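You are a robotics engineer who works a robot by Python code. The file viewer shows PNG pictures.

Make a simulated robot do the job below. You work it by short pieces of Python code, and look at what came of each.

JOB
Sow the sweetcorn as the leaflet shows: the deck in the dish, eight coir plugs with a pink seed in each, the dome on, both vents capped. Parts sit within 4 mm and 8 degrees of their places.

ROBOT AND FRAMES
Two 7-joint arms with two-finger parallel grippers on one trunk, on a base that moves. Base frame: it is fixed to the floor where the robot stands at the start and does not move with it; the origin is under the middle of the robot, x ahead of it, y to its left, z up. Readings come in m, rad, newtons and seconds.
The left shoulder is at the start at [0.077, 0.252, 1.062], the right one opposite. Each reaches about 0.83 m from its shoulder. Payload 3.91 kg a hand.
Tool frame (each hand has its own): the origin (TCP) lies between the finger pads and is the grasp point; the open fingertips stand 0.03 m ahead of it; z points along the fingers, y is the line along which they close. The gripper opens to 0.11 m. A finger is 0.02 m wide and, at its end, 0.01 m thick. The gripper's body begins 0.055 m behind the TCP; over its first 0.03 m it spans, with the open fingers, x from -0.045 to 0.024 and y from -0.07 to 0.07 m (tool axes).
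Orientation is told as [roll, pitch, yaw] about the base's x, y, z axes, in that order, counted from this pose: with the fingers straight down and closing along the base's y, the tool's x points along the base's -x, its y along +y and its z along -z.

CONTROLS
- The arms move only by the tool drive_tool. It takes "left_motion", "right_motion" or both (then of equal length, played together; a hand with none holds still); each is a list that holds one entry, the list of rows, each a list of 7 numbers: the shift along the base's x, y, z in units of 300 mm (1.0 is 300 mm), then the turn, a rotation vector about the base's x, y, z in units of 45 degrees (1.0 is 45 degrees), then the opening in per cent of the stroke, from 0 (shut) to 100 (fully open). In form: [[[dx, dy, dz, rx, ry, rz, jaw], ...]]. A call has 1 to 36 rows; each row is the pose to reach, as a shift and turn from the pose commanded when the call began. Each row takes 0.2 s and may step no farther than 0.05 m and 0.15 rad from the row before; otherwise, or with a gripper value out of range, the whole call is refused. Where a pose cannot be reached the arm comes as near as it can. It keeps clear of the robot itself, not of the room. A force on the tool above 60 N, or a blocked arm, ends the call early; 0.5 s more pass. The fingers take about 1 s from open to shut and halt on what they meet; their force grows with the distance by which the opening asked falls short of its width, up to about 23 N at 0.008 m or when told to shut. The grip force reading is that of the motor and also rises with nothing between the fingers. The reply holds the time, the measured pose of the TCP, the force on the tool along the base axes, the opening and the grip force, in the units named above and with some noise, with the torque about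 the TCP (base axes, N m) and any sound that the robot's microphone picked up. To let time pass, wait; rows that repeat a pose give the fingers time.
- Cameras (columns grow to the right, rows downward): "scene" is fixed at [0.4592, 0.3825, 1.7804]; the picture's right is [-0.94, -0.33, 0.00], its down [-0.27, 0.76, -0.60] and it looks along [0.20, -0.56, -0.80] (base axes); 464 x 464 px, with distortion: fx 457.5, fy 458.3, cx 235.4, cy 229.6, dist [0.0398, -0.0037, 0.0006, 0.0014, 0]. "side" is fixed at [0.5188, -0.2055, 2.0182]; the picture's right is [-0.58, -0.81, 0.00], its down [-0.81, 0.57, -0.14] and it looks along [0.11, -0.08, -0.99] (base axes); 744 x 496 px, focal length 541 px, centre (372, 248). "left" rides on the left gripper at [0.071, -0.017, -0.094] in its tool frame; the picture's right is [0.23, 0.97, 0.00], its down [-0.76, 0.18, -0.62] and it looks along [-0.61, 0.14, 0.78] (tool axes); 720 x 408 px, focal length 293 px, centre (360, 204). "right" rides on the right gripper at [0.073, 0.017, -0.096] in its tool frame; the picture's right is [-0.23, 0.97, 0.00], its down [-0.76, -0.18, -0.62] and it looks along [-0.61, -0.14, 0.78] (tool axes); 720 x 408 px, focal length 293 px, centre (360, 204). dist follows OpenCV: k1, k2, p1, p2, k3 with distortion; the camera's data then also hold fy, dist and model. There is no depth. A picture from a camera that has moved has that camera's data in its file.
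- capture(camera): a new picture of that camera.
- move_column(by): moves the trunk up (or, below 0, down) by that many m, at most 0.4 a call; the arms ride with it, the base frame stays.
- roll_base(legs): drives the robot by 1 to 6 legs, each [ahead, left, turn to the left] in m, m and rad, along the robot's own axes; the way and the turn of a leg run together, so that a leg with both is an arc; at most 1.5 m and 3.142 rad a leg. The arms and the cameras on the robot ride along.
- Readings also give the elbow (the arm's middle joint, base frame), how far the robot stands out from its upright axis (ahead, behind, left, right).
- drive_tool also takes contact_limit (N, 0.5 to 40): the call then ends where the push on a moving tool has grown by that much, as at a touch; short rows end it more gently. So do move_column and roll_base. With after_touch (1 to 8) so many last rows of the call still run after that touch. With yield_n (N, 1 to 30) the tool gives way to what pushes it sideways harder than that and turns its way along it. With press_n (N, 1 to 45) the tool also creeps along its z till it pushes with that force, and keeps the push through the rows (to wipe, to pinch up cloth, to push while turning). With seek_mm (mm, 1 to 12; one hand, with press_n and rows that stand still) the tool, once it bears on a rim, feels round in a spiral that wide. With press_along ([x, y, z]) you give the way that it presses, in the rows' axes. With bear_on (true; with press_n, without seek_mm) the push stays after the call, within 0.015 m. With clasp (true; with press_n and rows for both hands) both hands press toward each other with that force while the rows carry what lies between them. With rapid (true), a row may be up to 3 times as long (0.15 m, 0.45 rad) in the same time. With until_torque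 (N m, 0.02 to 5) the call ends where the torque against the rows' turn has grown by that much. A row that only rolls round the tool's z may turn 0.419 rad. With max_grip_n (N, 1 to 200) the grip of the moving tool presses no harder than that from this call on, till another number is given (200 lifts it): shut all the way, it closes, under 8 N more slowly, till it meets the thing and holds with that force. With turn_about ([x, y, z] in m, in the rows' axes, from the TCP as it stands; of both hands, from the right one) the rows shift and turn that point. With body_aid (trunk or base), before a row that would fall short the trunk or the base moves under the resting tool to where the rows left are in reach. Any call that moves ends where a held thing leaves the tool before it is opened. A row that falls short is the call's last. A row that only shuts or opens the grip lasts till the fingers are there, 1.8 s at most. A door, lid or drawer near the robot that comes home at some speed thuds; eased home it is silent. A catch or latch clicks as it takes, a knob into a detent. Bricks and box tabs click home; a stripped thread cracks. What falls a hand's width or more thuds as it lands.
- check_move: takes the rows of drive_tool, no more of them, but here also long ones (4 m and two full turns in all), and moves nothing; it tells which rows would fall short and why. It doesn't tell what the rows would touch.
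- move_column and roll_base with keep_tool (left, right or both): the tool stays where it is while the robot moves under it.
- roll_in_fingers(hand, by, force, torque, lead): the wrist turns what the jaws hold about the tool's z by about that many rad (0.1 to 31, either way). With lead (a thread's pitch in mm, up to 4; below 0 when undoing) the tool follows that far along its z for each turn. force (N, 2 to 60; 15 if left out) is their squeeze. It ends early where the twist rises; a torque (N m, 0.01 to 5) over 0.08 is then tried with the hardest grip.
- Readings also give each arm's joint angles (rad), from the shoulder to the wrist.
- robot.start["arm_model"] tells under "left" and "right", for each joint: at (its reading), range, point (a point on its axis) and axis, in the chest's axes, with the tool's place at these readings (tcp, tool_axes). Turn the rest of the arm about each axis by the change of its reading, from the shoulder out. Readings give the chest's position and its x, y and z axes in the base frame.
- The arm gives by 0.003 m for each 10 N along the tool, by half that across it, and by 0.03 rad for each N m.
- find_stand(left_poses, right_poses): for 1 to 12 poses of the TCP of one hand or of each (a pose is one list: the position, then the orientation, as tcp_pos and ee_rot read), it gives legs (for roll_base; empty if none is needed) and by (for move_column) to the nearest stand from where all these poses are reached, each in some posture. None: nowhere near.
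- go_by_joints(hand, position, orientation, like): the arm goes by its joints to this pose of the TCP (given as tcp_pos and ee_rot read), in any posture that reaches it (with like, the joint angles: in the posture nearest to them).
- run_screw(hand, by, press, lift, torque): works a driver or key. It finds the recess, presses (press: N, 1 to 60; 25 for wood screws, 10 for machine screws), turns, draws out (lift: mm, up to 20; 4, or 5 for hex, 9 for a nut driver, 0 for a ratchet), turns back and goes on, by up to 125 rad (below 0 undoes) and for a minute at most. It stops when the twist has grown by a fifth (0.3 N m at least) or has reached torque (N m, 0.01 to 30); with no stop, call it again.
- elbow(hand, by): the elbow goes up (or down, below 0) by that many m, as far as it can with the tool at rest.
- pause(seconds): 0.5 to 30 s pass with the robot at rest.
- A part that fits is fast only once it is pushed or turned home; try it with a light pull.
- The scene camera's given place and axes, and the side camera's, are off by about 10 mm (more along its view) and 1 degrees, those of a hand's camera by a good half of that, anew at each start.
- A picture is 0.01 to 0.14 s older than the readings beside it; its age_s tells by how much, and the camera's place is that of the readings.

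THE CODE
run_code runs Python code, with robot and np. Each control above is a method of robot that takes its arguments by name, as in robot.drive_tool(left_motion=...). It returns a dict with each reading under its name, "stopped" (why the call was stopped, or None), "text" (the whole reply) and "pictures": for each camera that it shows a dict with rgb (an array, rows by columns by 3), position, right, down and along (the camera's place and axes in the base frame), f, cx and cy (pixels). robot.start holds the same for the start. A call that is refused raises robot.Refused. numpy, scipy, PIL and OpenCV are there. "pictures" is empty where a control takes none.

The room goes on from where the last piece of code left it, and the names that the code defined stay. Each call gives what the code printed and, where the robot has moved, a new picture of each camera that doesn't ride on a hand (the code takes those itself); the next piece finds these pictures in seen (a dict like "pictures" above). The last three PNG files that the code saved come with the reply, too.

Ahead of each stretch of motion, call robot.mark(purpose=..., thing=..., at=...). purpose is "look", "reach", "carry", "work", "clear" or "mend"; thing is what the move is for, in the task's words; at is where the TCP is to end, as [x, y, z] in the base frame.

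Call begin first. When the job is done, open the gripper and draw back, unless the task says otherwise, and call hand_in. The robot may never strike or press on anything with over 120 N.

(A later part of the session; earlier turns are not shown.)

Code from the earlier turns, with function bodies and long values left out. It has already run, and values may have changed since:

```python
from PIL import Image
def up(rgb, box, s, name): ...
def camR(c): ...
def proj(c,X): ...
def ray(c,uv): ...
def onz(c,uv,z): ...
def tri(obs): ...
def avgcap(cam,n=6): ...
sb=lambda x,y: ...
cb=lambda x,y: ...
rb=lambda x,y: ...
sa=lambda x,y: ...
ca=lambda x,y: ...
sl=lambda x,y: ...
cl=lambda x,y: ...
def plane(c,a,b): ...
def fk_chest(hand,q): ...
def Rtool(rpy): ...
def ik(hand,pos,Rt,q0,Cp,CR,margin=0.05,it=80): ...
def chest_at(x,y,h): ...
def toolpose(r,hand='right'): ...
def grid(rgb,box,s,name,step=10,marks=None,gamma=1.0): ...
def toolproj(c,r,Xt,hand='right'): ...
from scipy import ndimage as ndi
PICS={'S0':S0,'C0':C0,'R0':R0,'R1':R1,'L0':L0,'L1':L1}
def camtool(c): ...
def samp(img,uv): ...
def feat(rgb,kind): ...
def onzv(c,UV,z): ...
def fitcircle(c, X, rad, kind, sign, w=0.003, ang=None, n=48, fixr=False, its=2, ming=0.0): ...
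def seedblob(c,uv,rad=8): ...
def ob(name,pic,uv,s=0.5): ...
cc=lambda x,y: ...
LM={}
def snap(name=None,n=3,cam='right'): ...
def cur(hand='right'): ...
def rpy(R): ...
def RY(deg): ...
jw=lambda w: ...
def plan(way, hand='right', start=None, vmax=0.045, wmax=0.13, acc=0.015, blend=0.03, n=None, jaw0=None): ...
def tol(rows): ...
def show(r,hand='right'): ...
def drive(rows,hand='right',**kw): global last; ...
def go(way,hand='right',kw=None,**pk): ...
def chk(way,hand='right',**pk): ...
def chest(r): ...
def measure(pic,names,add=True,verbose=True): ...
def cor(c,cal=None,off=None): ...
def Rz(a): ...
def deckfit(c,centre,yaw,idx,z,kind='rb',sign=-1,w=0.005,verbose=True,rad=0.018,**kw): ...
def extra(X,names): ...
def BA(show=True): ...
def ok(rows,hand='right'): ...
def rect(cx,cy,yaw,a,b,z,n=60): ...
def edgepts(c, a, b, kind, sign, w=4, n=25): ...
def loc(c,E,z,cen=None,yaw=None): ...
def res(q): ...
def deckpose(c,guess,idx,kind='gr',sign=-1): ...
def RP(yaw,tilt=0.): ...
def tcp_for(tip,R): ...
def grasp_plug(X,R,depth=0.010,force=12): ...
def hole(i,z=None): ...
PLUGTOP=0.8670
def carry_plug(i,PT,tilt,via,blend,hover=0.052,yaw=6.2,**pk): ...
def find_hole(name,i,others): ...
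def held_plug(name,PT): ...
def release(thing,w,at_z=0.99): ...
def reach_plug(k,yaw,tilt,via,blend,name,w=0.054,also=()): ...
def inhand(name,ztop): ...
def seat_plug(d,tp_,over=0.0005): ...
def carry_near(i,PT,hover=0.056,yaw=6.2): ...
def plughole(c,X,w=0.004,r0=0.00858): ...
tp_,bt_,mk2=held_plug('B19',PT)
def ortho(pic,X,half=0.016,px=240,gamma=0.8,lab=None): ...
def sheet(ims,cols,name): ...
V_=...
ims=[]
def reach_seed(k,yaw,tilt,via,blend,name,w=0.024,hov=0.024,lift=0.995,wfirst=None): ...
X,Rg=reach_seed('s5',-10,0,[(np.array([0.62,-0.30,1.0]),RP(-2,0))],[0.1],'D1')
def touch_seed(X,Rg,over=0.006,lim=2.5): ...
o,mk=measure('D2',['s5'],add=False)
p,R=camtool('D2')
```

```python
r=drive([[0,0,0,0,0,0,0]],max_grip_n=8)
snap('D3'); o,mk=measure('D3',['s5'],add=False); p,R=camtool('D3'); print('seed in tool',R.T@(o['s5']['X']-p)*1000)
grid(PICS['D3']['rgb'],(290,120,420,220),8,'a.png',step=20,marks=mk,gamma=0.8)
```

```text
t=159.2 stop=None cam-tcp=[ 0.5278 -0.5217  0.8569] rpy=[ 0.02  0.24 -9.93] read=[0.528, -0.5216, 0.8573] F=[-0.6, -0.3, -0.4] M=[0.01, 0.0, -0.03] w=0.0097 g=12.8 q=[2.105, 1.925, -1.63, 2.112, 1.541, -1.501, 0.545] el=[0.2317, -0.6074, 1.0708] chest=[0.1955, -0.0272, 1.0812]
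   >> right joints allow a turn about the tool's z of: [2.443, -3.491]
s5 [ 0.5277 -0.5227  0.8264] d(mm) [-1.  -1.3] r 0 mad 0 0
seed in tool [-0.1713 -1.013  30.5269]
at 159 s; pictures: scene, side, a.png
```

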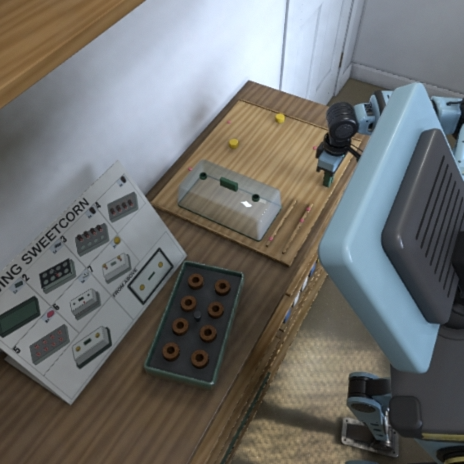

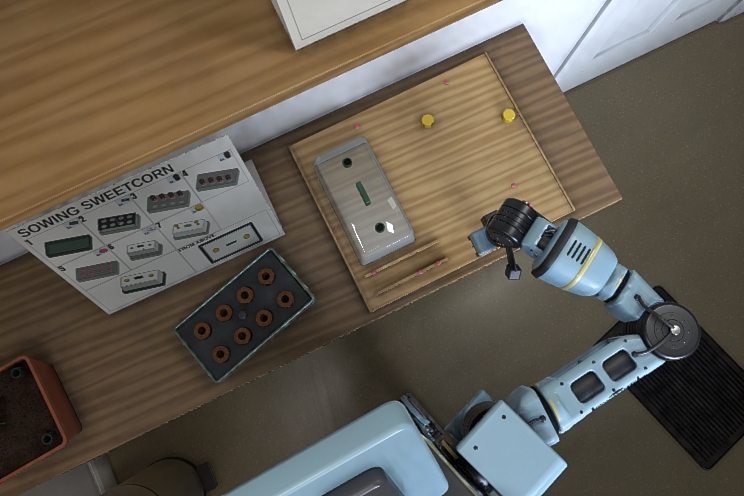

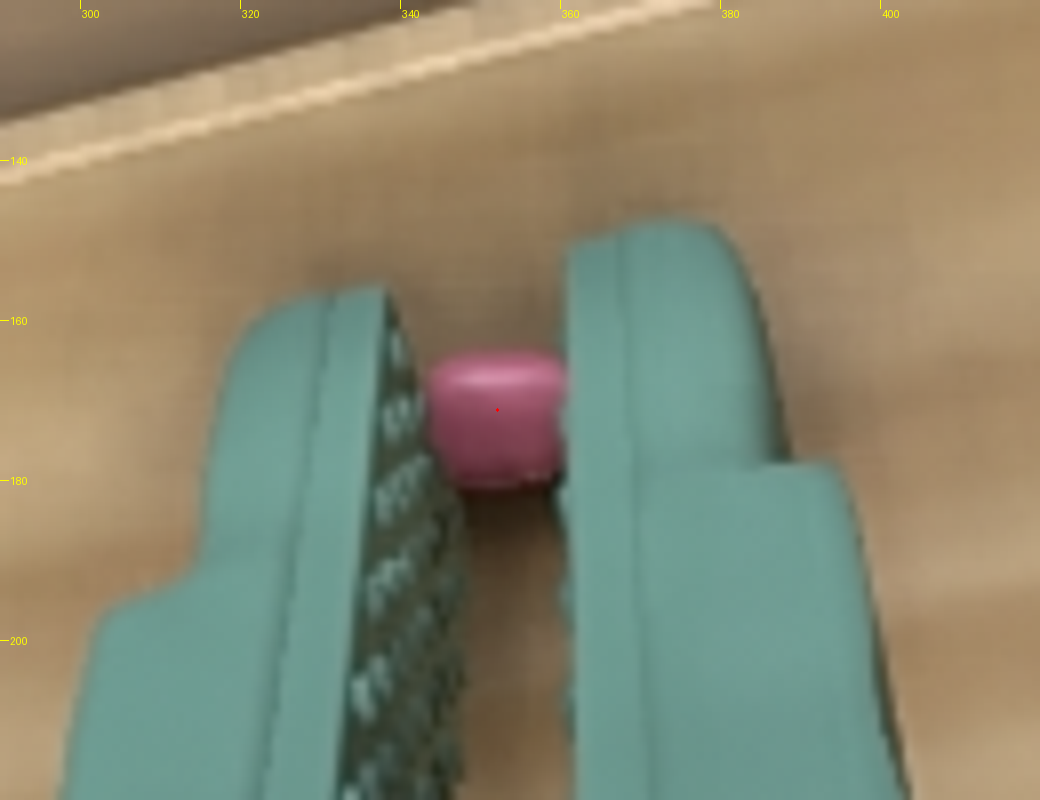

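```python
def seed_in_hand(name,zt=0.0305):
    c=cor(name); p,R=camtool(name); uv=seedblob(c,proj(c,p+R@[0,0,zt])[0],16); o_,d_=ray(c,uv); o_=R.T@(o_-p); d_=R.T@d_
    Xt=o_+d_*(zt-o_[2])/d_[2]; W=feat(c['rgb'],'pink')[int(uv[1])-3:int(uv[1])+3,int(uv[0])-3:int(uv[0])+3].mean()
    print('seed in tool',(Xt*1000).round(1),'pinkness',round(W)); assert W>25
    Xt[1]=0; return Xt
def carry_seed(i,ST,hover=0.028,yaw=6.2,far=False):
    p,R=cur(); tl=-np.degrees(rpy(R)[1]); tl=0 if abs(tl)<1 else tl; y0=np.degrees(rpy(R)[2]); Rt=RP(yaw,tl); tg=hole(i,PLUGTOP+0.003+hover)-Rt@ST
    f=lambda a: RP(y0+(yaw-y0)*a,tl); cands=[]
    if far: cands.append(([([p[0]-0.008,p[1],0.99],None,0),([0.76,-0.26,1.0],f(0.6),0)],[0.05,0.1]))
    elif p[1]>-0.42: cands.append(([([p[0],p[1],0.975],None,0)],[0.045]))
    else:
        cands.append(([([p[0],p[1]+0.01,0.98],None,0),([0.615,-0.30,0.99],f(0.6),0)],[0.07,0.08]))
        for xm in (0.61,0.64,0.67):
            cands.append(([([p[0],p[1],0.92],None,0),([xm,max(p[1]+0.02,-0.49),0.94],f(0.2),0),([xm+0.01,-0.43,0.99],f(0.4),0),([0.66,-0.26,0.99],f(0.7),0)],[0.03,0.04,0.04,0.08]))
    for way,bl in cands:
        way=way+[([tg[0]-0.004,tg[1]-0.015,0.98],Rt,0),(tg,Rt,0)]
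        rows=plan(way,vmax=0.043,acc=0.008,blend=bl+[0.045]); k_,t_=ok(rows); print(len(rows),t_[:100])
        if k_: break
    assert k_
    robot.mark(purpose='carry',thing='seed',at=[float(a) for a in tg-[0,0,hover]])
    return drive(rows)
def aim_seed(name,i,others=()):
    snap(name); c=cor(name); p,R=camtool(name); ST=seed_in_hand(name); mk=[]
    X=hole(i,PLUGTOP); az=np.degrees(np.arctan2(*(X-c['position'])[[1,0]]))
    f=fitcircle(c,X,0.0086,'loglum',1,w=0.004,ang=(az+100,az+260),n=36,its=3,fixr=True); mk+=[(f['E'],'lime'),(f['uv'],'red')]
    print('target d',((f['X']-X)*1000).round(1),'mad',round(f['mad']*1000,2))
    for j in others:
        g=plughole(c,hole(j,PLUGTOP)); mk+=[(g['E'],'lime'),(g['uv'],'red')]
    d=f['X']-(p+R@ST); print('hole-seed',(d*1000).round(1))
    grid(PICS[name]['rgb'],(220,60,500,240),4,'a.png',step=20,marks=mk,gamma=0.6); return d,f
ST=seed_in_hand('D3')
r=carry_seed(7,ST)
d,f=aim_seed('D4',7,[6])
```

```text
seed in tool [-0.2 -1.  30.5] pinkness 88
23 every row is in reach
t=164.3 stop=None cam-tcp=[0.7211 0.0909 0.928 ] rpy=[-0.04 -0.42  5.84] read=[0.7204, 0.0913, 0.93] F=[-1.0, 0.4, 0.2] M=[-0.01, 0.0, 0.01] w=0.0097 g=12.4 q=[2.175, 0.002, -1.477, 1.016, 1.553, -1.672, 1.096] el=[0.581, -0.1838, 1.0888] chest=[0.1964, -0.0268, 1.0784]
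   >> right joints allow a turn about the tool's z of: [1.92, -4.014]
seed in tool [-0.1 -1.3 30.5] pinkness 36
target d [ 0.1 -0.9  0. ] mad 0.1
hole d [-1.3 -0.6  0. ] mad 0.1 free r 8.53
hole-seed [  0.1  -1.7 -30.5]
at 164 s; pictures: scene, side, a.png
```

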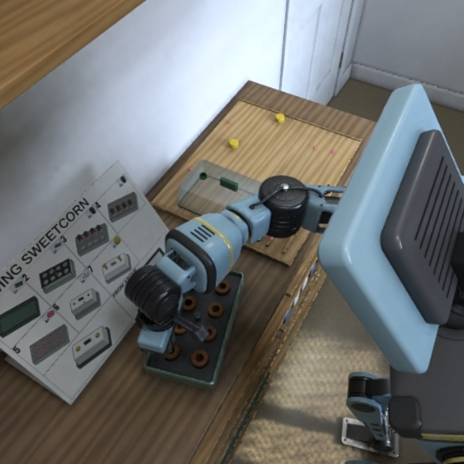

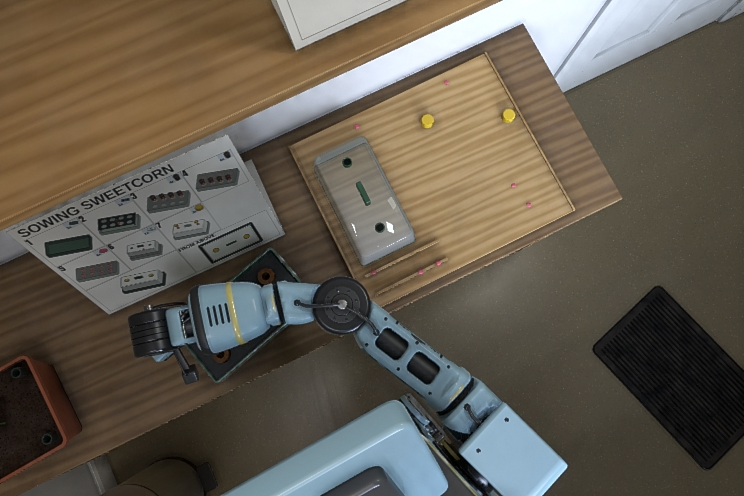

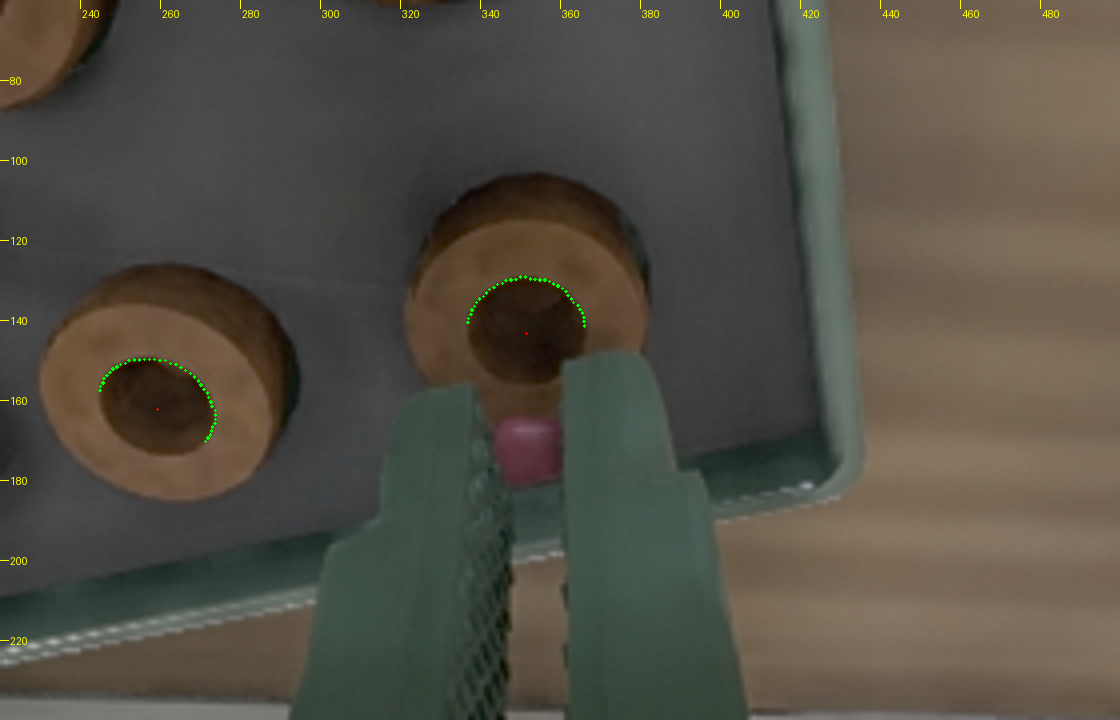

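```python
def lower_seed(d,gap=0.0015):
    p,R=cur(); low=0.010*abs(R[2,0])
    tg=p+d+[0,0,0.003+gap+low]
    robot.mark(purpose='carry',thing='seed',at=[float(a) for a in tg])
    return go([(tg+[0,0,0.012],None,0),(tg,None,0)],vmax=0.005,acc=0.004,blend=0.004,kw=dict(contact_limit=2.5))
def over_hole(name,i):
    snap(name); c=cor(name); p,R=camtool(name); ST=seed_in_hand(name)
    X=hole(i,PLUGTOP); az=np.degrees(np.arctan2(*(X-c['position'])[[1,0]]))
    f=fitcircle(c,X,0.0172,'rg',-1,w=0.004,ang=(az+125,az+235),n=36,its=3,fixr=True)
    g=fitcircle(c,X,0.0086,'loglum',1,w=0.003,ang=(az+150,az+210),n=20,its=3,fixr=True)
    print('outer-seed',((f['X']-(p+R@ST))*1000).round(1),round(f['mad']*1000,2),'inner-seed',((g['X']-(p+R@ST))*1000).round(1),round(g['mad']*1000,2))
    A=np.linspace(0,6.28,40); S=p+R@ST; ring=np.c_[S[0]+0.0172*np.cos(A),S[1]+0.0172*np.sin(A),0*A+PLUGTOP]
    grid(PICS[name]['rgb'],(290,110,420,220),7,'a.png',step=20,marks=[(g['E'],'lime'),(proj(c,ring),'cyan')],gamma=0.55)
r=lower_seed(d); over_hole('D5',7)
```

```text
t=165.8 stop=None cam-tcp=[0.7211 0.0894 0.9024] rpy=[ 0.12 -0.51  5.92] read=[0.7202, 0.0902, 0.9041] F=[-0.3, -0.3, -0.1] M=[0.03, -0.01, 0.01] w=0.0097 g=12.9 q=[2.138, 0.012, -1.511, 1.037, 1.543, -1.625, 1.103] el=[0.5799, -0.1841, 1.0773] chest=[0.1965, -0.0257, 1.0807]
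   >> right joints allow a turn about the tool's z of: [1.92, -4.014]
seed in tool [-0.7 -1.3 30.5] pinkness 30
outer-seed [-4.1  0.4 -4.9] 0.57 inner-seed [-0.  -0.8 -4.9] 0.07
at 166 s; pictures: scene, side, a.png
```

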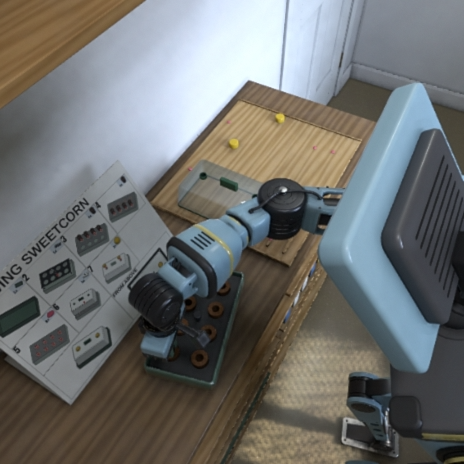

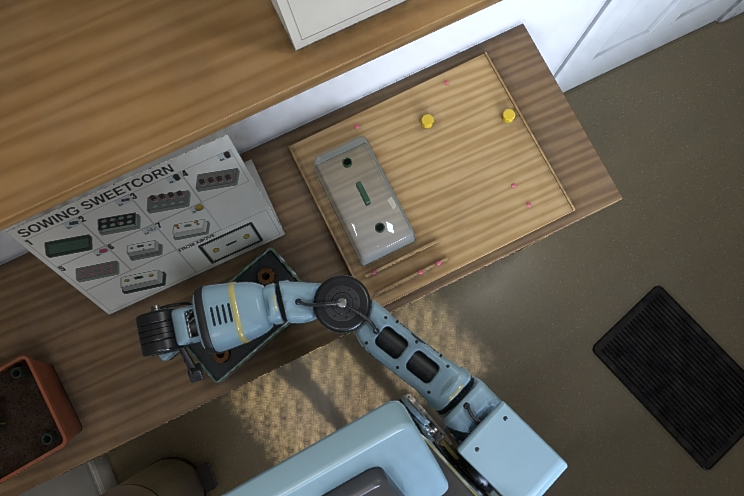

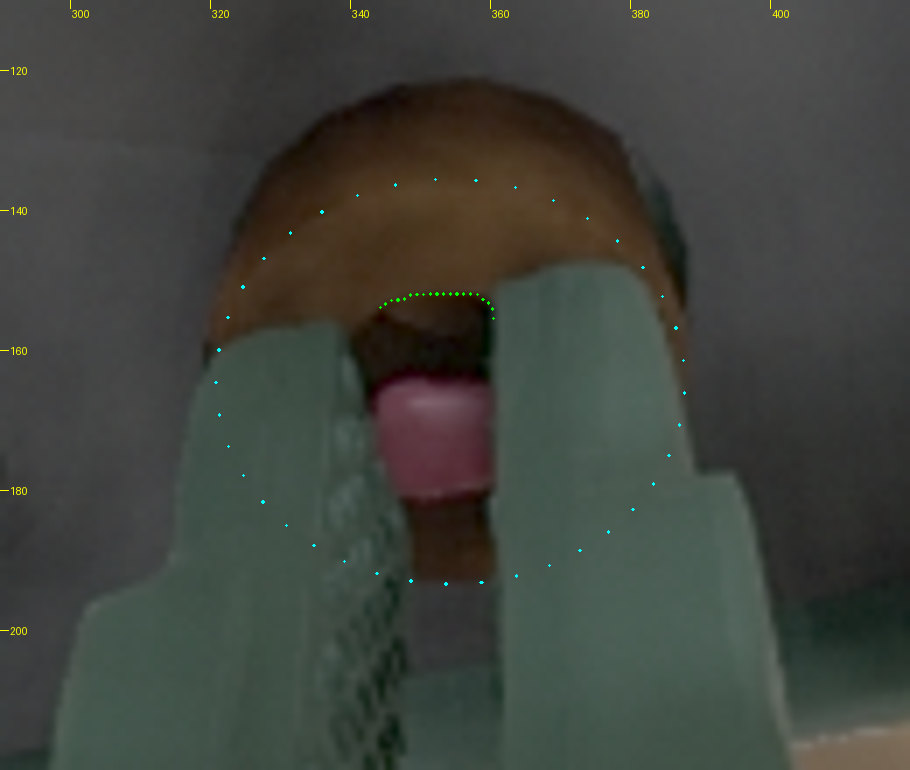

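```python
release('seed',0.024)
snap('D6',6); grid(PICS['D6']['rgb'],(290,110,420,220),7,'a.png',step=20,gamma=0.45)
```

```text
t=166.4 stop=None cam-tcp=[0.7204 0.0893 0.9015] rpy=[ 0.16 -0.46  6.36] read=[0.7202, 0.0902, 0.9041] F=[0.8, 0.5, -0.1] M=[-0.01, -0.02, 0.01] w=0.0235 g=0.0 q=[2.138, 0.014, -1.51, 1.037, 1.543, -1.625, 1.094] el=[0.5799, -0.1841, 1.0773] chest=[0.1965, -0.0258, 1.0807]
   >> right joints allow a turn about the tool's z of: [1.92, -4.014]
at 167 s; pictures: scene, side, a.png
```

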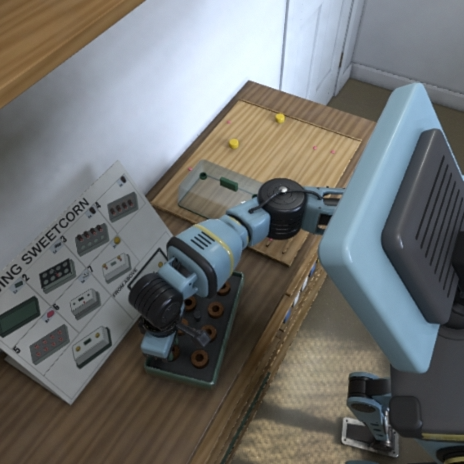

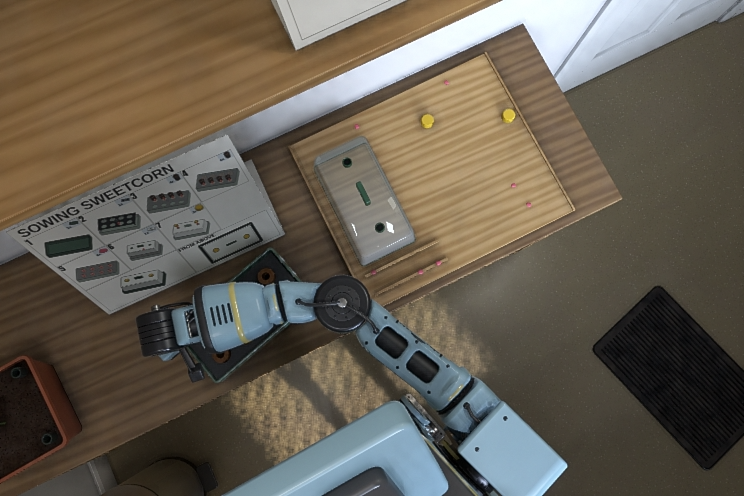

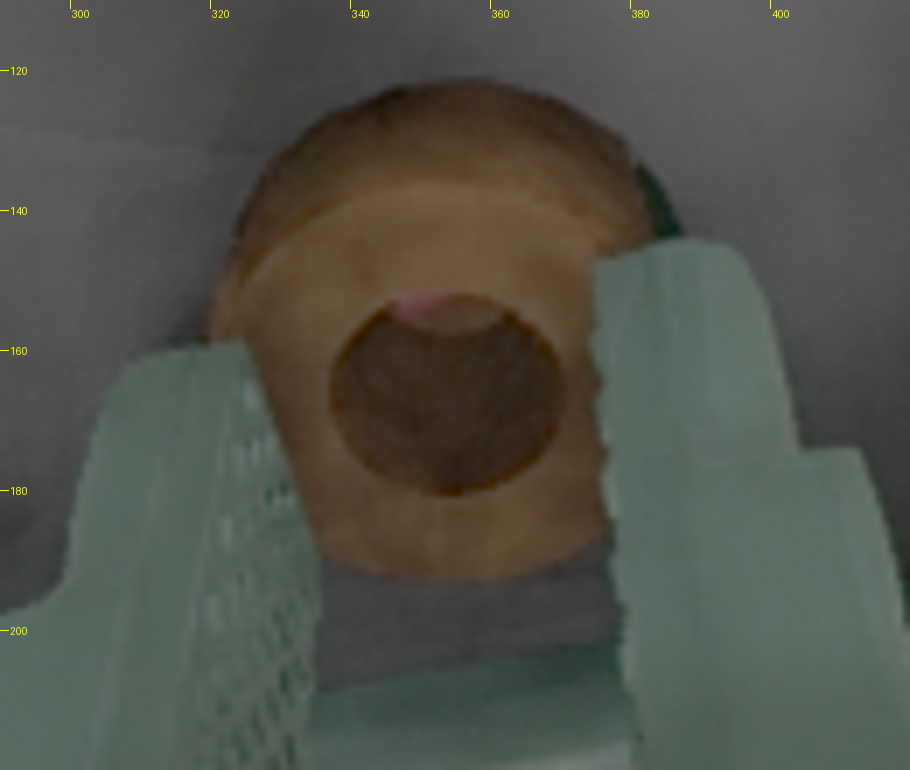

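```python
def pick_seed(k,X,Rg,name,over=0.006):
    r=touch_seed(X,Rg,over); snap(name); o,mk=measure(name,[k],add=False); p,R=camtool(name); Xt=R.T@(o[k]['X']-p); print('seed in tool',(Xt*1000).round(1))
    grid(PICS[name]['rgb'],(290,120,420,220),5,'b.png',step=20,marks=mk,gamma=0.8)
    return r,Xt
X,Rg=reach_seed('s3',-12,0,[(np.array([0.64,-0.30,0.995]),RP(-2,0))],[0.1],'D7',lift=0.985)
assert np.linalg.norm(X-LM['s3'])<0.004
r,Xt=pick_seed('s3',X,Rg,'D8')
```

```text
25 every row is in reach
t=172.0 stop=None cam-tcp=[ 0.5988 -0.6477  0.885 ] rpy=[ -0.13   0.16 -12.21] read=[0.5986, -0.6471, 0.8841] F=[1.1, 0.2, -0.2] M=[-0.02, 0.01, -0.04] w=0.0235 g=0.1 q=[1.991, 1.742, -1.44, 1.517, 1.592, -1.571, 0.175] el=[0.2935, -0.6024, 1.0742] chest=[0.1949, -0.0269, 1.0782]
   >> right joints allow a turn about the tool's z of: [2.793, -3.142]
s3 [ 0.5981 -0.6471  0.8263] d(mm) [-0.4 -0. ] r 0 mad 0 0
t=174.3 stop=stopped in row 9 (right hand): the force on the tool changed by as much as was asked; the commanded pose now lies on the row's line, as far along as the tool got cam-tcp=[ 0.5985 -0.6476  0.8569] rpy=[ -0.18   0.09 -12.32] read=[0.5983, -0.646, 0.8569] F=[0.7, -0.5, 1.0] M=[-0.01, -0.04, -0.05] w=0.0235 g=0.1 q=[1.948, 1.74, -1.487, 1.52, 1.604, -1.48, 0.176] el=[0.2935, -0.6024, 1.0742] chest=[0.1948, -0.0268, 1.0782]
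   >> right joints allow a turn about the tool's z of: [2.793, -3.142]
   >> stopped in row 9 (right hand): the force on the tool changed by as much as was asked; the commanded pose now lies on the row's line, as far along as the tool got
s3 [ 0.5981 -0.6477  0.8263] d(mm) [-0.4 -0.6] r 0 mad 0 0
seed in tool [ 0.3 -0.1 30.6]
at 174 s; pictures: scene, side, a.png, b.png
```

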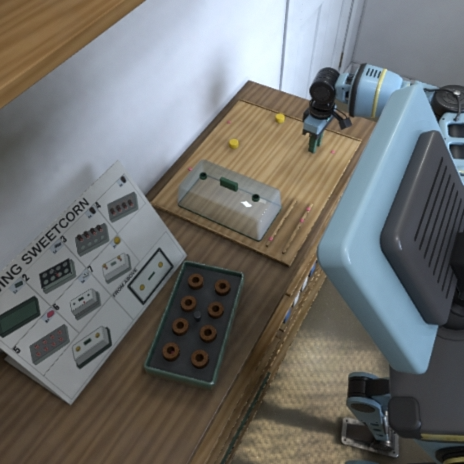

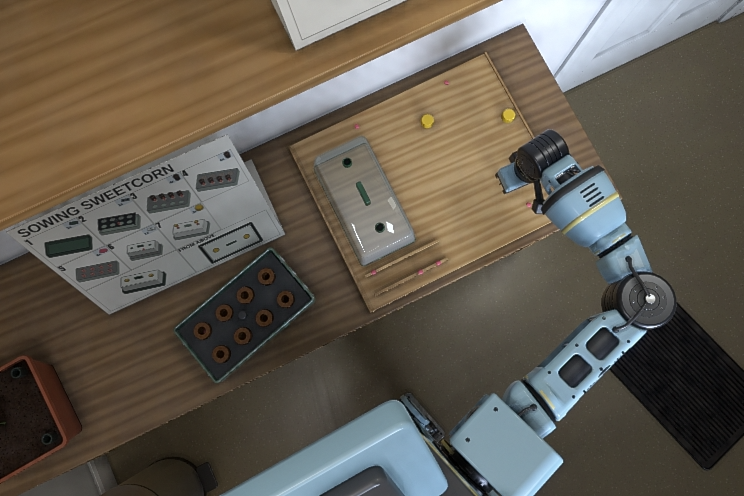

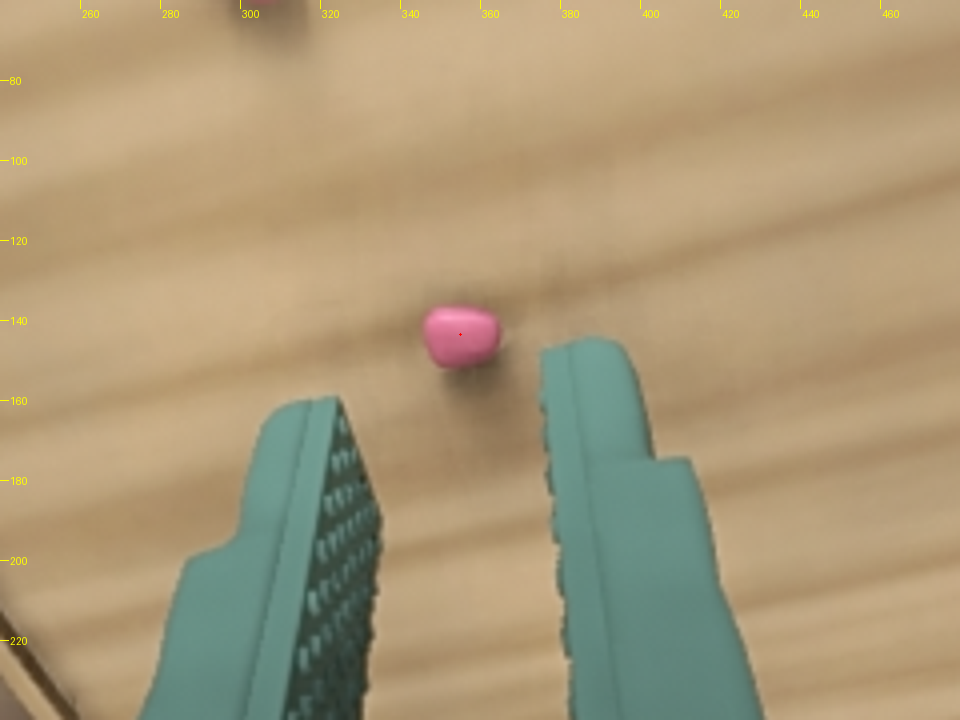

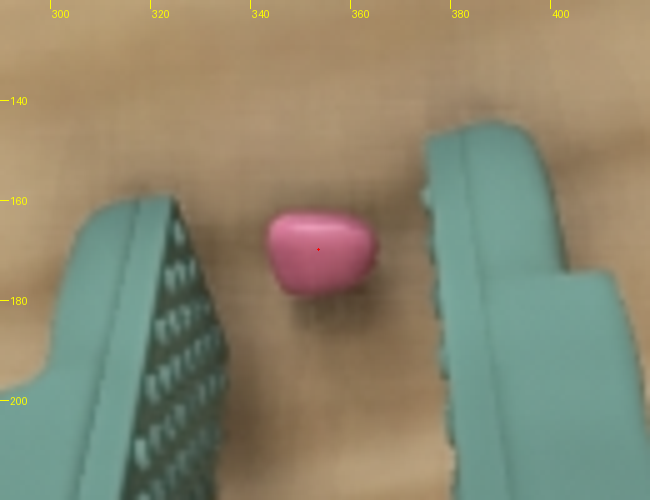

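```python
def seed_in_hand(name,zt=0.0305):
    c=cor(name); p,R=camtool(name); uv=seedblob(c,proj(c,p+R@[0,0,zt])[0],16); o_,d_=ray(c,uv); o_=R.T@(o_-p); d_=R.T@d_
    Xt=o_+d_*(zt-o_[2])/d_[2]; W=feat(c['rgb'],'pink')[int(uv[1])-3:int(uv[1])+3,int(uv[0])-3:int(uv[0])+3].mean()
    print('seed in tool',(Xt*1000).round(1),'pinkness',round(W)); assert W>16
    Xt[1]=0; return Xt
def over_hole(name,i):
    snap(name); c=cor(name); p,R=camtool(name); ST=seed_in_hand(name)
    X=hole(i,PLUGTOP); az=np.degrees(np.arctan2(*(X-c['position'])[[1,0]]))
    g=fitcircle(c,X,0.0086,'loglum',1,w=0.003,ang=(az+155,az+200),n=20,its=3,fixr=True)
    print('inner-seed',((g['X']-(p+R@ST))*1000).round(1),round(g['mad']*1000,2))
    A=np.linspace(0,6.28,40); S=p+R@ST; ring=np.c_[S[0]+0.0172*np.cos(A),S[1]+0.0172*np.sin(A),0*A+PLUGTOP]
    grid(PICS[name]['rgb'],(290,110,420,220),6,'b.png',step=20,marks=[(g['E'],'lime'),(proj(c,ring),'cyan')],gamma=0.55)
def seed_to(i,nm,others=(),far=False,zt=0.0305):
    r=drive([[0,0,0,0,0,0,0]],max_grip_n=8); assert 0.006<r['right_width']<0.013
    snap(nm+'g'); grid(PICS[nm+'g']['rgb'],(290,120,420,220),4,'c.png',step=20,gamma=0.8)
    ST=seed_in_hand(nm+'g',zt); assert abs(ST[0])<0.005
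    r=carry_seed(i,ST,far=far); assert 0.006<r['right_width']<0.013
    d,f=aim_seed(nm+'h',i,others); assert np.hypot(*d[:2])<0.006 and f['mad']<0.00025
    lower_seed(d); over_hole(nm+'o',i)
seed_to(6,'E6',[5])
```

```text
t=175.4 stop=None cam-tcp=[ 0.5984 -0.6477  0.857 ] rpy=[ -0.19   0.09 -12.32] read=[0.5982, -0.646, 0.857] F=[0.2, 0.4, -0.3] M=[0.01, -0.01, 0.0] w=0.0097 g=6.4 q=[1.948, 1.742, -1.485, 1.522, 1.602, -1.482, 0.176] el=[0.2935, -0.6024, 1.0742] chest=[0.1949, -0.0269, 1.0782]
   >> right joints allow a turn about the tool's z of: [2.793, -3.142]
seed in tool [ 0.7 -1.  30.5] pinkness 89
24 every row is in reach
t=180.6 stop=None cam-tcp=[0.7285 0.0343 0.9271] rpy=[0.18 0.06 6.66] read=[0.7279, 0.0347, 0.9292] F=[-0.7, -0.7, -0.1] M=[0.01, 0.04, 0.0] w=0.0095 g=13.3 q=[2.159, 0.178, -1.471, 1.196, 1.566, -1.677, 1.086] el=[0.5901, -0.2391, 1.0861] chest=[0.1967, -0.0265, 1.0807]
   >> right joints allow a turn about the tool's z of: [1.92, -4.014]
seed in tool [ 1.  -1.1 30.5] pinkness 38
target d [-1.9 -0.2  0. ] mad 0.08
hole d [-2.5  1.3  0. ] mad 0.09 free r 8.53
hole-seed [ -1.5  -2.1 -29.6]
t=182.3 stop=None cam-tcp=[0.7291 0.0309 0.9028] rpy=[ 0.25 -0.01  6.74] read=[0.7276, 0.0322, 0.9047] F=[0.0, 0.5, -0.5] M=[-0.01, 0.01, 0.0] w=0.0095 g=13.4 q=[2.147, 0.195, -1.517, 1.225, 1.571, -1.628, 1.098] el=[0.5914, -0.2464, 1.0742] chest=[0.1949, -0.0277, 1.0794]
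   >> right joints allow a turn about the tool's z of: [1.92, -4.014]
seed in tool [ 0.1 -1.2 30.5] pinkness 36
inner-seed [-1.5  0.9 -5.3] 0.05
at 182 s; pictures: scene, side, c.png, a.png, b.png
```

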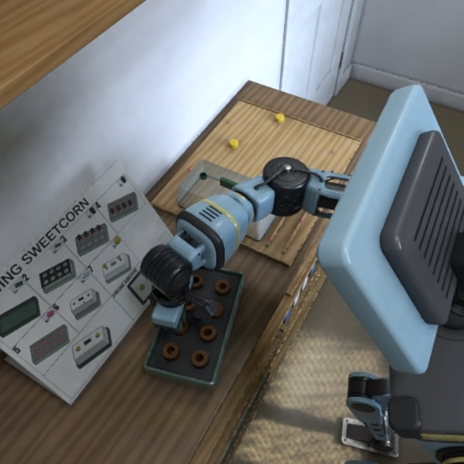

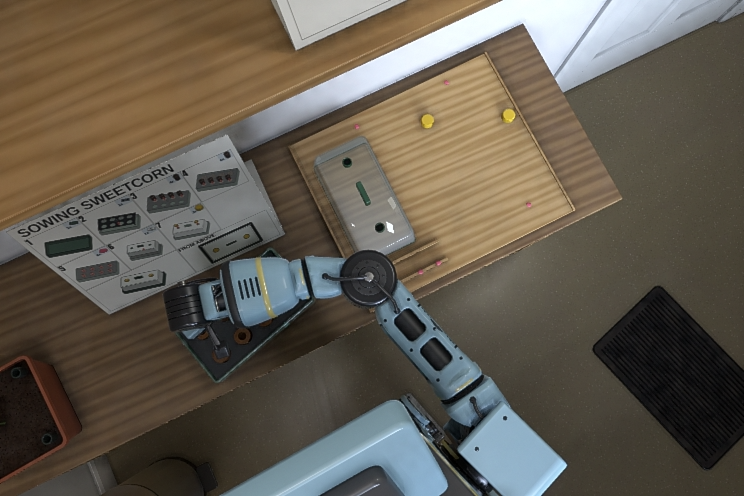

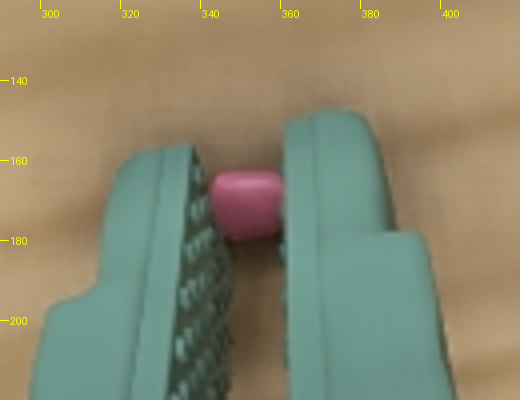

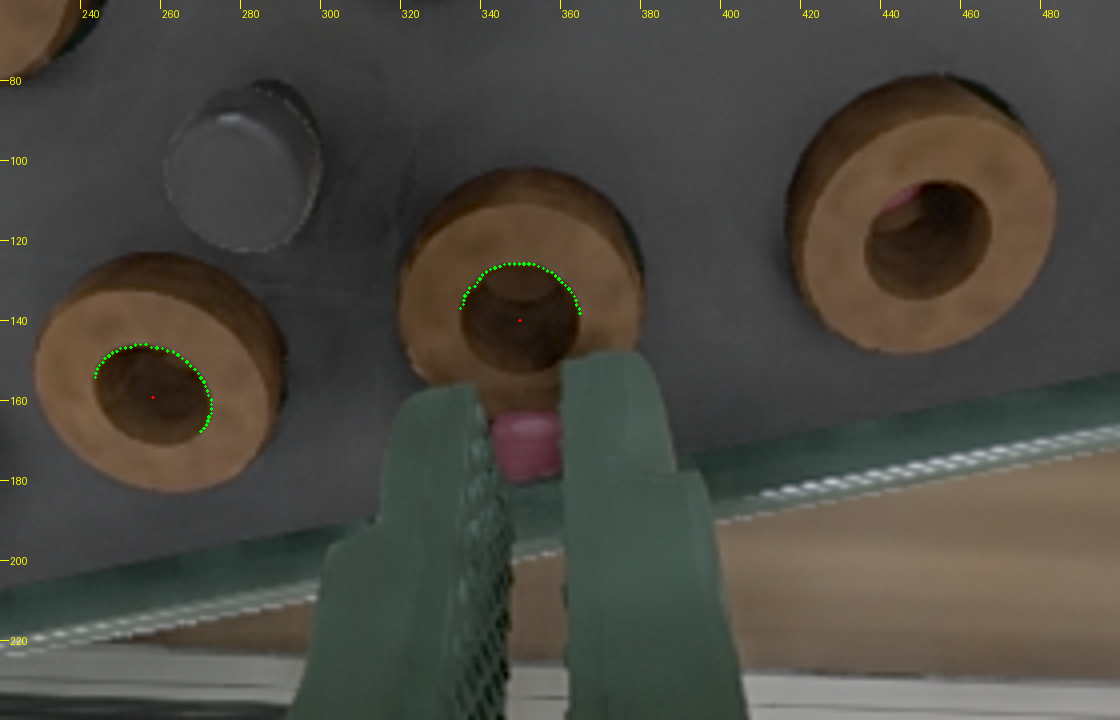

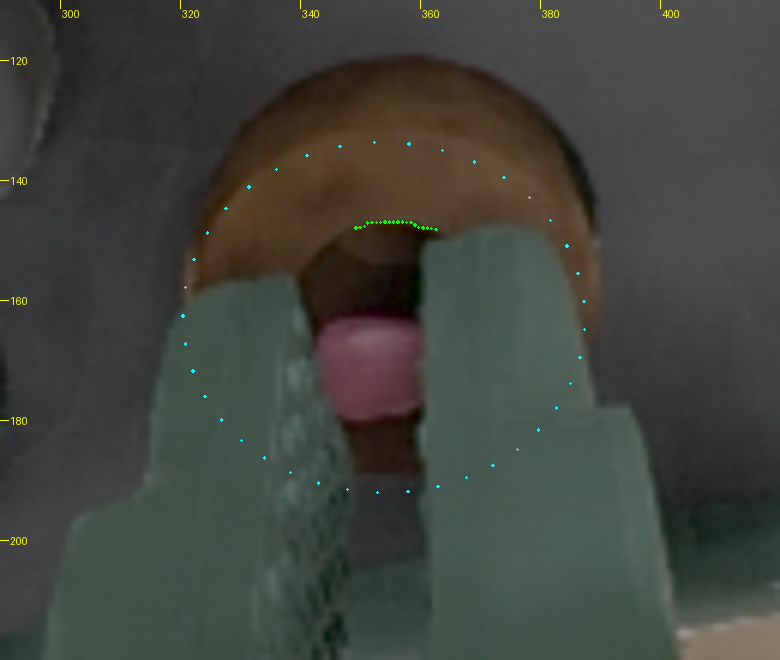

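```python
def drop(nm):
    release('seed',0.024); snap(nm,5); grid(PICS[nm]['rgb'],(290,110,420,220),4,'c.png',step=20,gamma=0.45)
    F=feat(PICS[nm]['rgb'],'pink')[135:200,332:378]; print('pink px near the hole',(F>14).sum()); return (F>14).sum()
n=drop('E6d'); assert n<120
X,Rg=reach_seed('s4',15,0,[(np.array([0.63,-0.30,0.995]),RP(10,0))],[0.1],'D9',lift=0.985)
assert np.linalg.norm(X-LM['s4'])<0.004
r,Xt=pick_seed('s4',X,Rg,'D10')
```

```text
t=182.8 stop=None cam-tcp=[0.7291 0.0309 0.9027] rpy=[ 0.25 -0.02  6.75] read=[0.7277, 0.0322, 0.9047] F=[0.3, 0.3, -0.6] M=[-0.03, -0.01, -0.04] w=0.0234 g=0.1 q=[2.147, 0.195, -1.517, 1.225, 1.571, -1.628, 1.098] el=[0.5914, -0.2464, 1.0742] chest=[0.1949, -0.0277, 1.0794]
   >> right joints allow a turn about the tool's z of: [1.92, -4.014]
pink px near the hole 81
24 every row is in reach
t=188.1 stop=None cam-tcp=[ 0.5405 -0.6477  0.8846] rpy=[ 0.01 -0.17 14.91] read=[0.541, -0.6465, 0.8853] F=[0.6, 0.3, 1.1] M=[-0.01, 0.02, -0.01] w=0.0234 g=0.1 q=[2.028, 1.92, -1.48, 1.696, 1.606, -1.559, -0.298] el=[0.2346, -0.6039, 1.0775] chest=[0.1965, -0.0254, 1.0761]
   >> right joints allow a turn about the tool's z of: [3.316, -2.618]
s4 [ 0.5434 -0.6473  0.8264] d(mm) [-0.   1.1] r 0 mad 0 0
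t=190.4 stop=stopped in row 9 (right hand): the force on the tool changed by as much as was asked; the commanded pose now lies on the row's line, as far along as the tool got cam-tcp=[ 0.5454 -0.648   0.8566] rpy=[ 0.06 -0.09 14.66] read=[0.5451, -0.6462, 0.8579] F=[0.2, 0.3, 0.8] M=[0.02, 0.02, 0.01] w=0.0234 g=0.1 q=[1.997, 1.906, -1.539, 1.684, 1.604, -1.47, -0.298] el=[0.2382, -0.6031, 1.0759] chest=[0.1965, -0.0253, 1.0761]
   >> right joints allow a turn about the tool's z of: [3.316, -2.618]
   >> stopped in row 9 (right hand): the force on the tool changed by as much as was asked; the commanded pose now lies on the row's line, as far along as the tool got
s4 [ 0.5437 -0.6479  0.8264] d(mm) [0.4 0.5] r 0 mad 0 0
seed in tool [ 1.6  0.5 30.2]
at 190 s; pictures: scene, side, c.png, a.png, b.png
```

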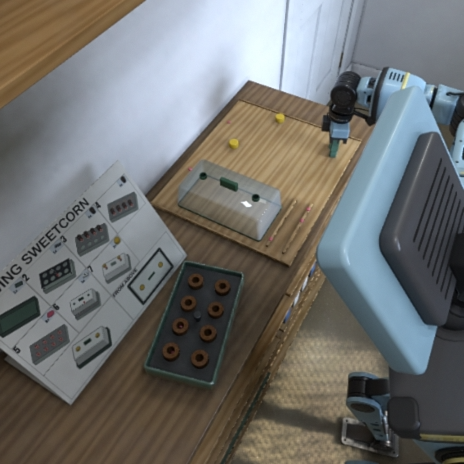

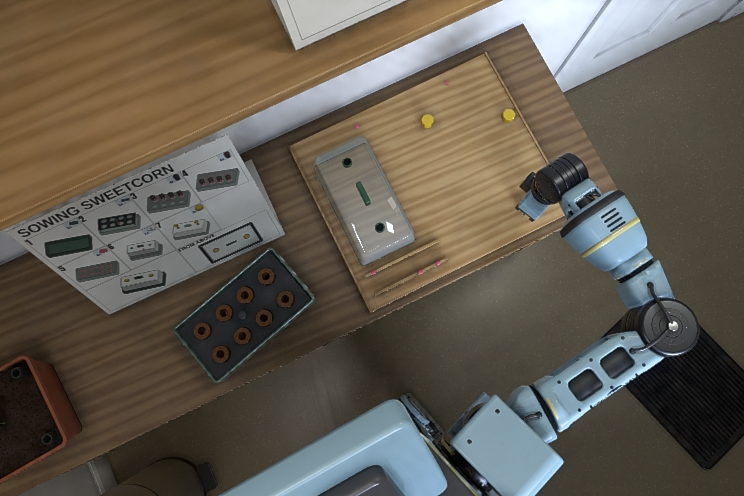

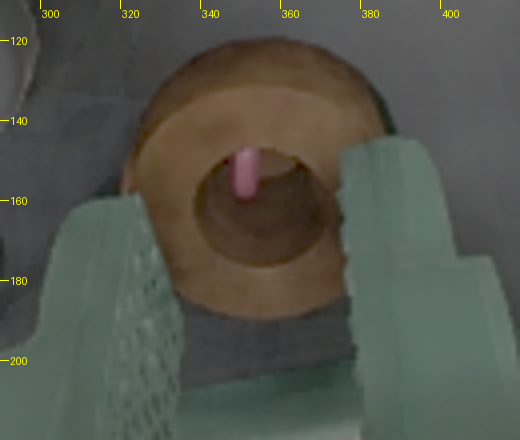

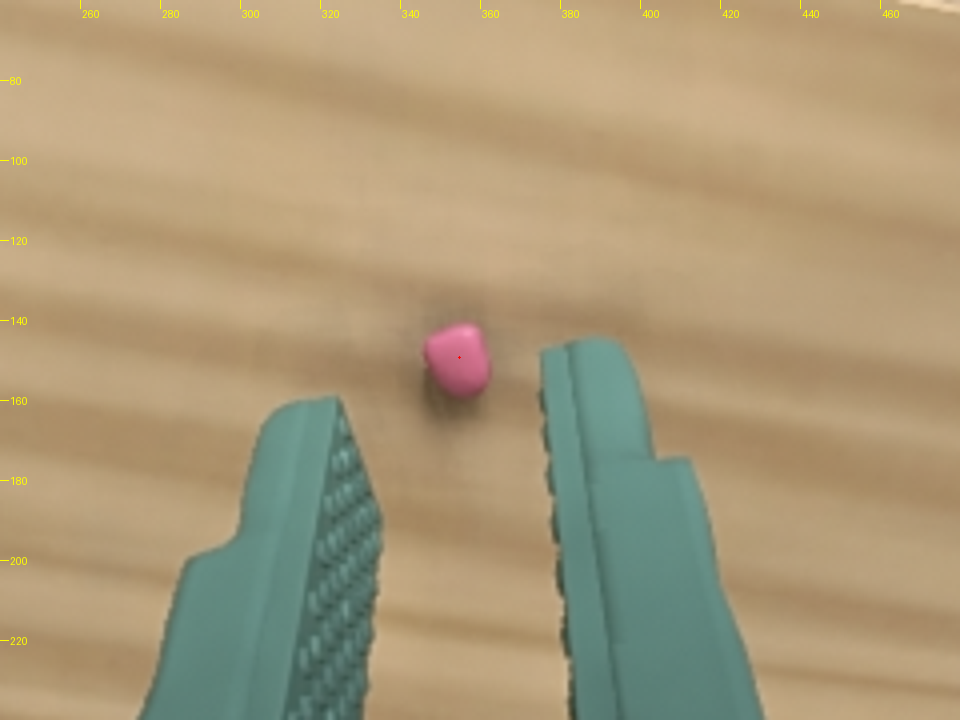

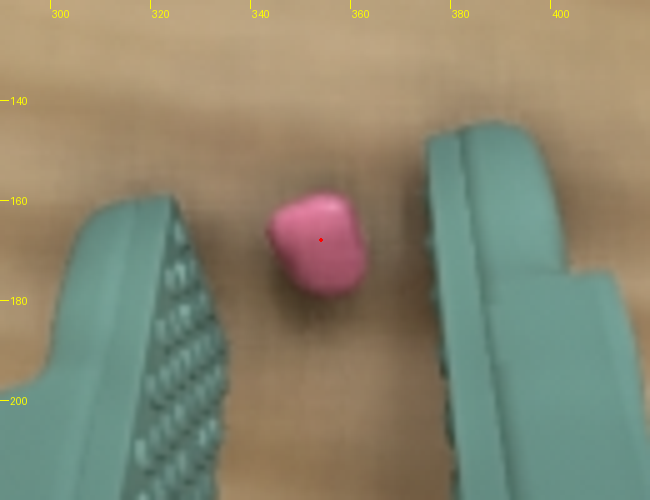

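```python
def seed_to(i,nm,others=(),far=False,zt=0.0305):
    r=drive([[0,0,0,0,0,0,0]],max_grip_n=8); assert 0.006<r['right_width']<0.013
    snap(nm+'g'); grid(PICS[nm+'g']['rgb'],(290,120,420,220),4,'c.png',step=20,gamma=0.8)
    ST=seed_in_hand(nm+'g',zt); assert abs(ST[0])<0.005
    r=carry_seed(i,ST,far=far,hover=0.022); assert 0.006<r['right_width']<0.013
    return aim_seed(nm+'h',i,others)
d,f=seed_to(5,'E5',[4,6])
```

```text
t=191.7 stop=None cam-tcp=[ 0.5437 -0.6474  0.8572] rpy=[-0.1  -0.07 14.76] read=[0.5441, -0.6465, 0.8584] F=[0.5, -0.7, -0.3] M=[0.0, -0.01, -0.01] w=0.0076 g=16.0 q=[1.995, 1.908, -1.539, 1.686, 1.604, -1.468, -0.298] el=[0.2387, -0.6038, 1.0756] chest=[0.1966, -0.0254, 1.0761]
   >> right joints allow a turn about the tool's z of: [3.316, -2.618]
seed in tool [ 0.9 -0.7 30.5] pinkness 75
23 every row is in reach
t=197.0 stop=None cam-tcp=[ 0.7359 -0.026   0.9221] rpy=[0.2  0.18 6.35] read=[0.735, -0.0249, 0.9241] F=[0.4, 0.0, -0.6] M=[0.0, 0.0, -0.01] w=0.0076 g=15.9 q=[2.171, 0.347, -1.478, 1.344, 1.587, -1.679, 1.07] el=[0.5922, -0.2961, 1.0813] chest=[0.1976, -0.0272, 1.0738]
   >> right joints allow a turn about the tool's z of: [1.92, -4.014]
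seed in tool [ 1.5 -0.8 30.5] pinkness 35
target d [-1.8  0.3  0. ] mad 0.08
hole d [-0.4 -0.6  0. ] mad 0.07 free r 8.58
hole d [-1. -1.  0.] mad 0.09 free r 8.58
hole-seed [ -2.1   1.  -24.6]
at 197 s; pictures: scene, side, c.png, a.png
```

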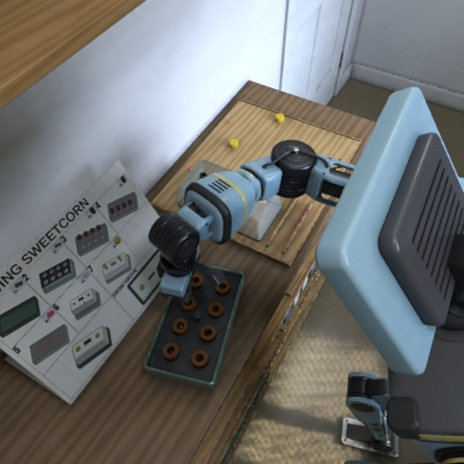

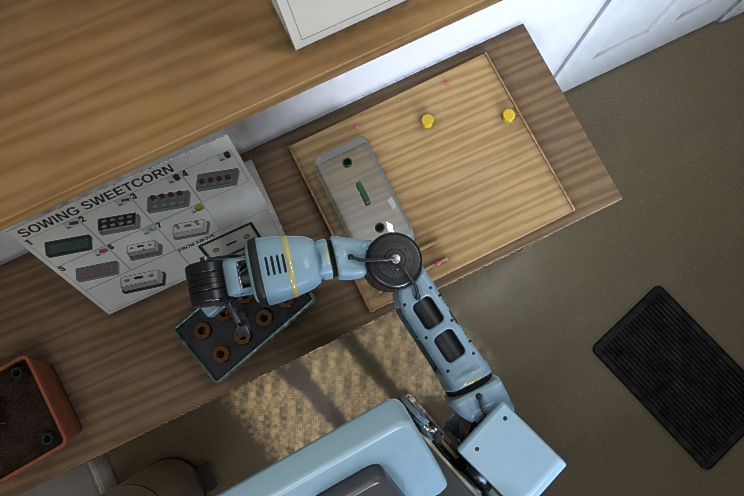

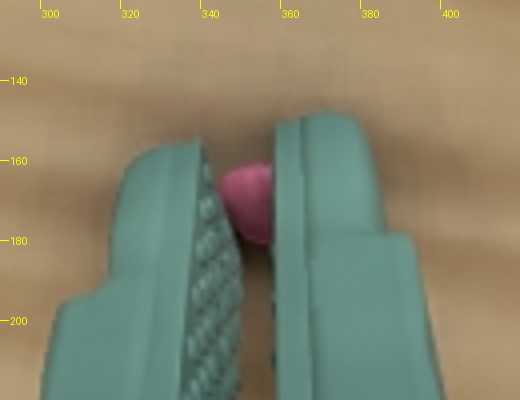

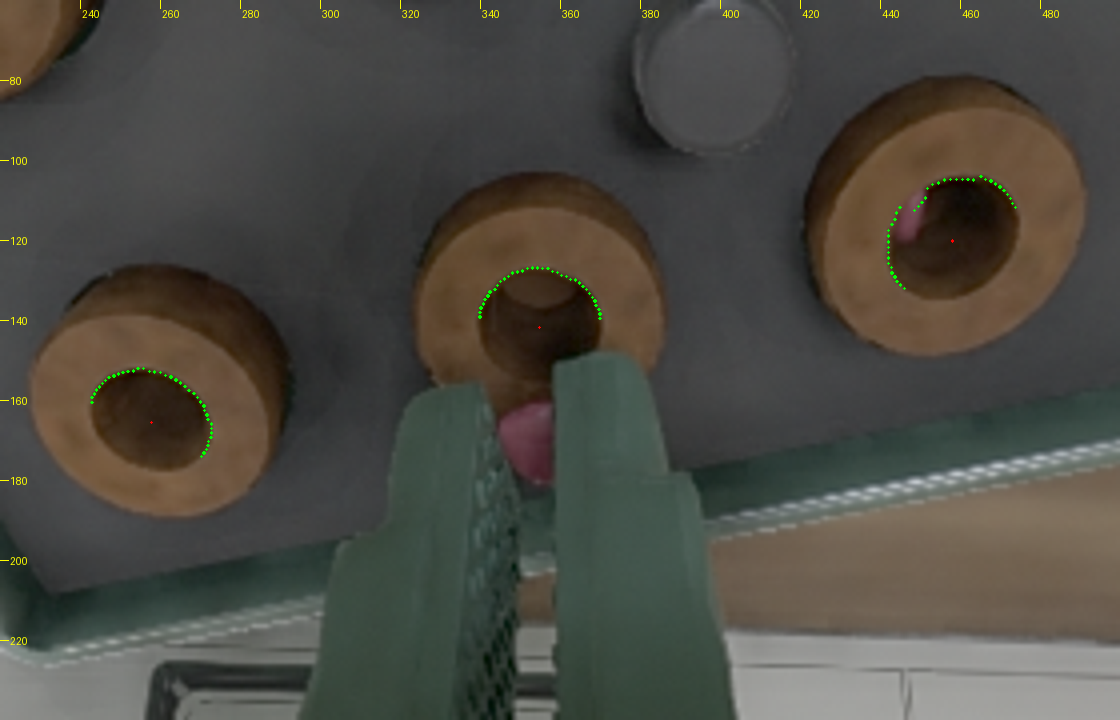

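```python
ims=[]
for pic,i in (('D6',7),('E6h',7),('E6h',6),('E6d',6),('E5h',6),('E5h',5),('B19',1),('B11',3)):
    c=cor(pic); X=plughole(c,hole(i,PLUGTOP))['X']; uv=proj(c,X)[0]; b=(int(uv[0])-22,int(uv[1])-24,int(uv[0])+22,int(uv[1])+20)
    A=np.linspace(0,6.28,50); ring=lambda r,dz: proj(c,X+np.c_[r*np.cos(A),r*np.sin(A),0*A-dz])
    ims.append(grid(c['rgb']*1.6,b,8,None,step=0,marks=[(ring(0.0086,0),'lime'),(ring(0.007,0.020),'cyan')],gamma=0.55))
sheet(ims,4,'a.png')
```

```text
hole d [-0.6 -0.9  0. ] mad 0.08 free r 8.63
hole d [-0.3 -0.5  0. ] mad 0.08 free r 8.58
hole d [-1.9 -0.2  0. ] mad 0.07 free r 8.6
hole d [-0.2 -0.5  0. ] mad 0.12 free r 8.56
hole d [-1. -1.  0.] mad 0.09 free r 8.58
hole d [-1.9  0.4  0. ] mad 0.11 free r 8.51
hole d [-0.8  2.5  0. ] mad 0.08 free r 8.63
hole d [0.6 0.8 0. ] mad 0.1 free r 8.49
at 197 s; pictures: a.png
```

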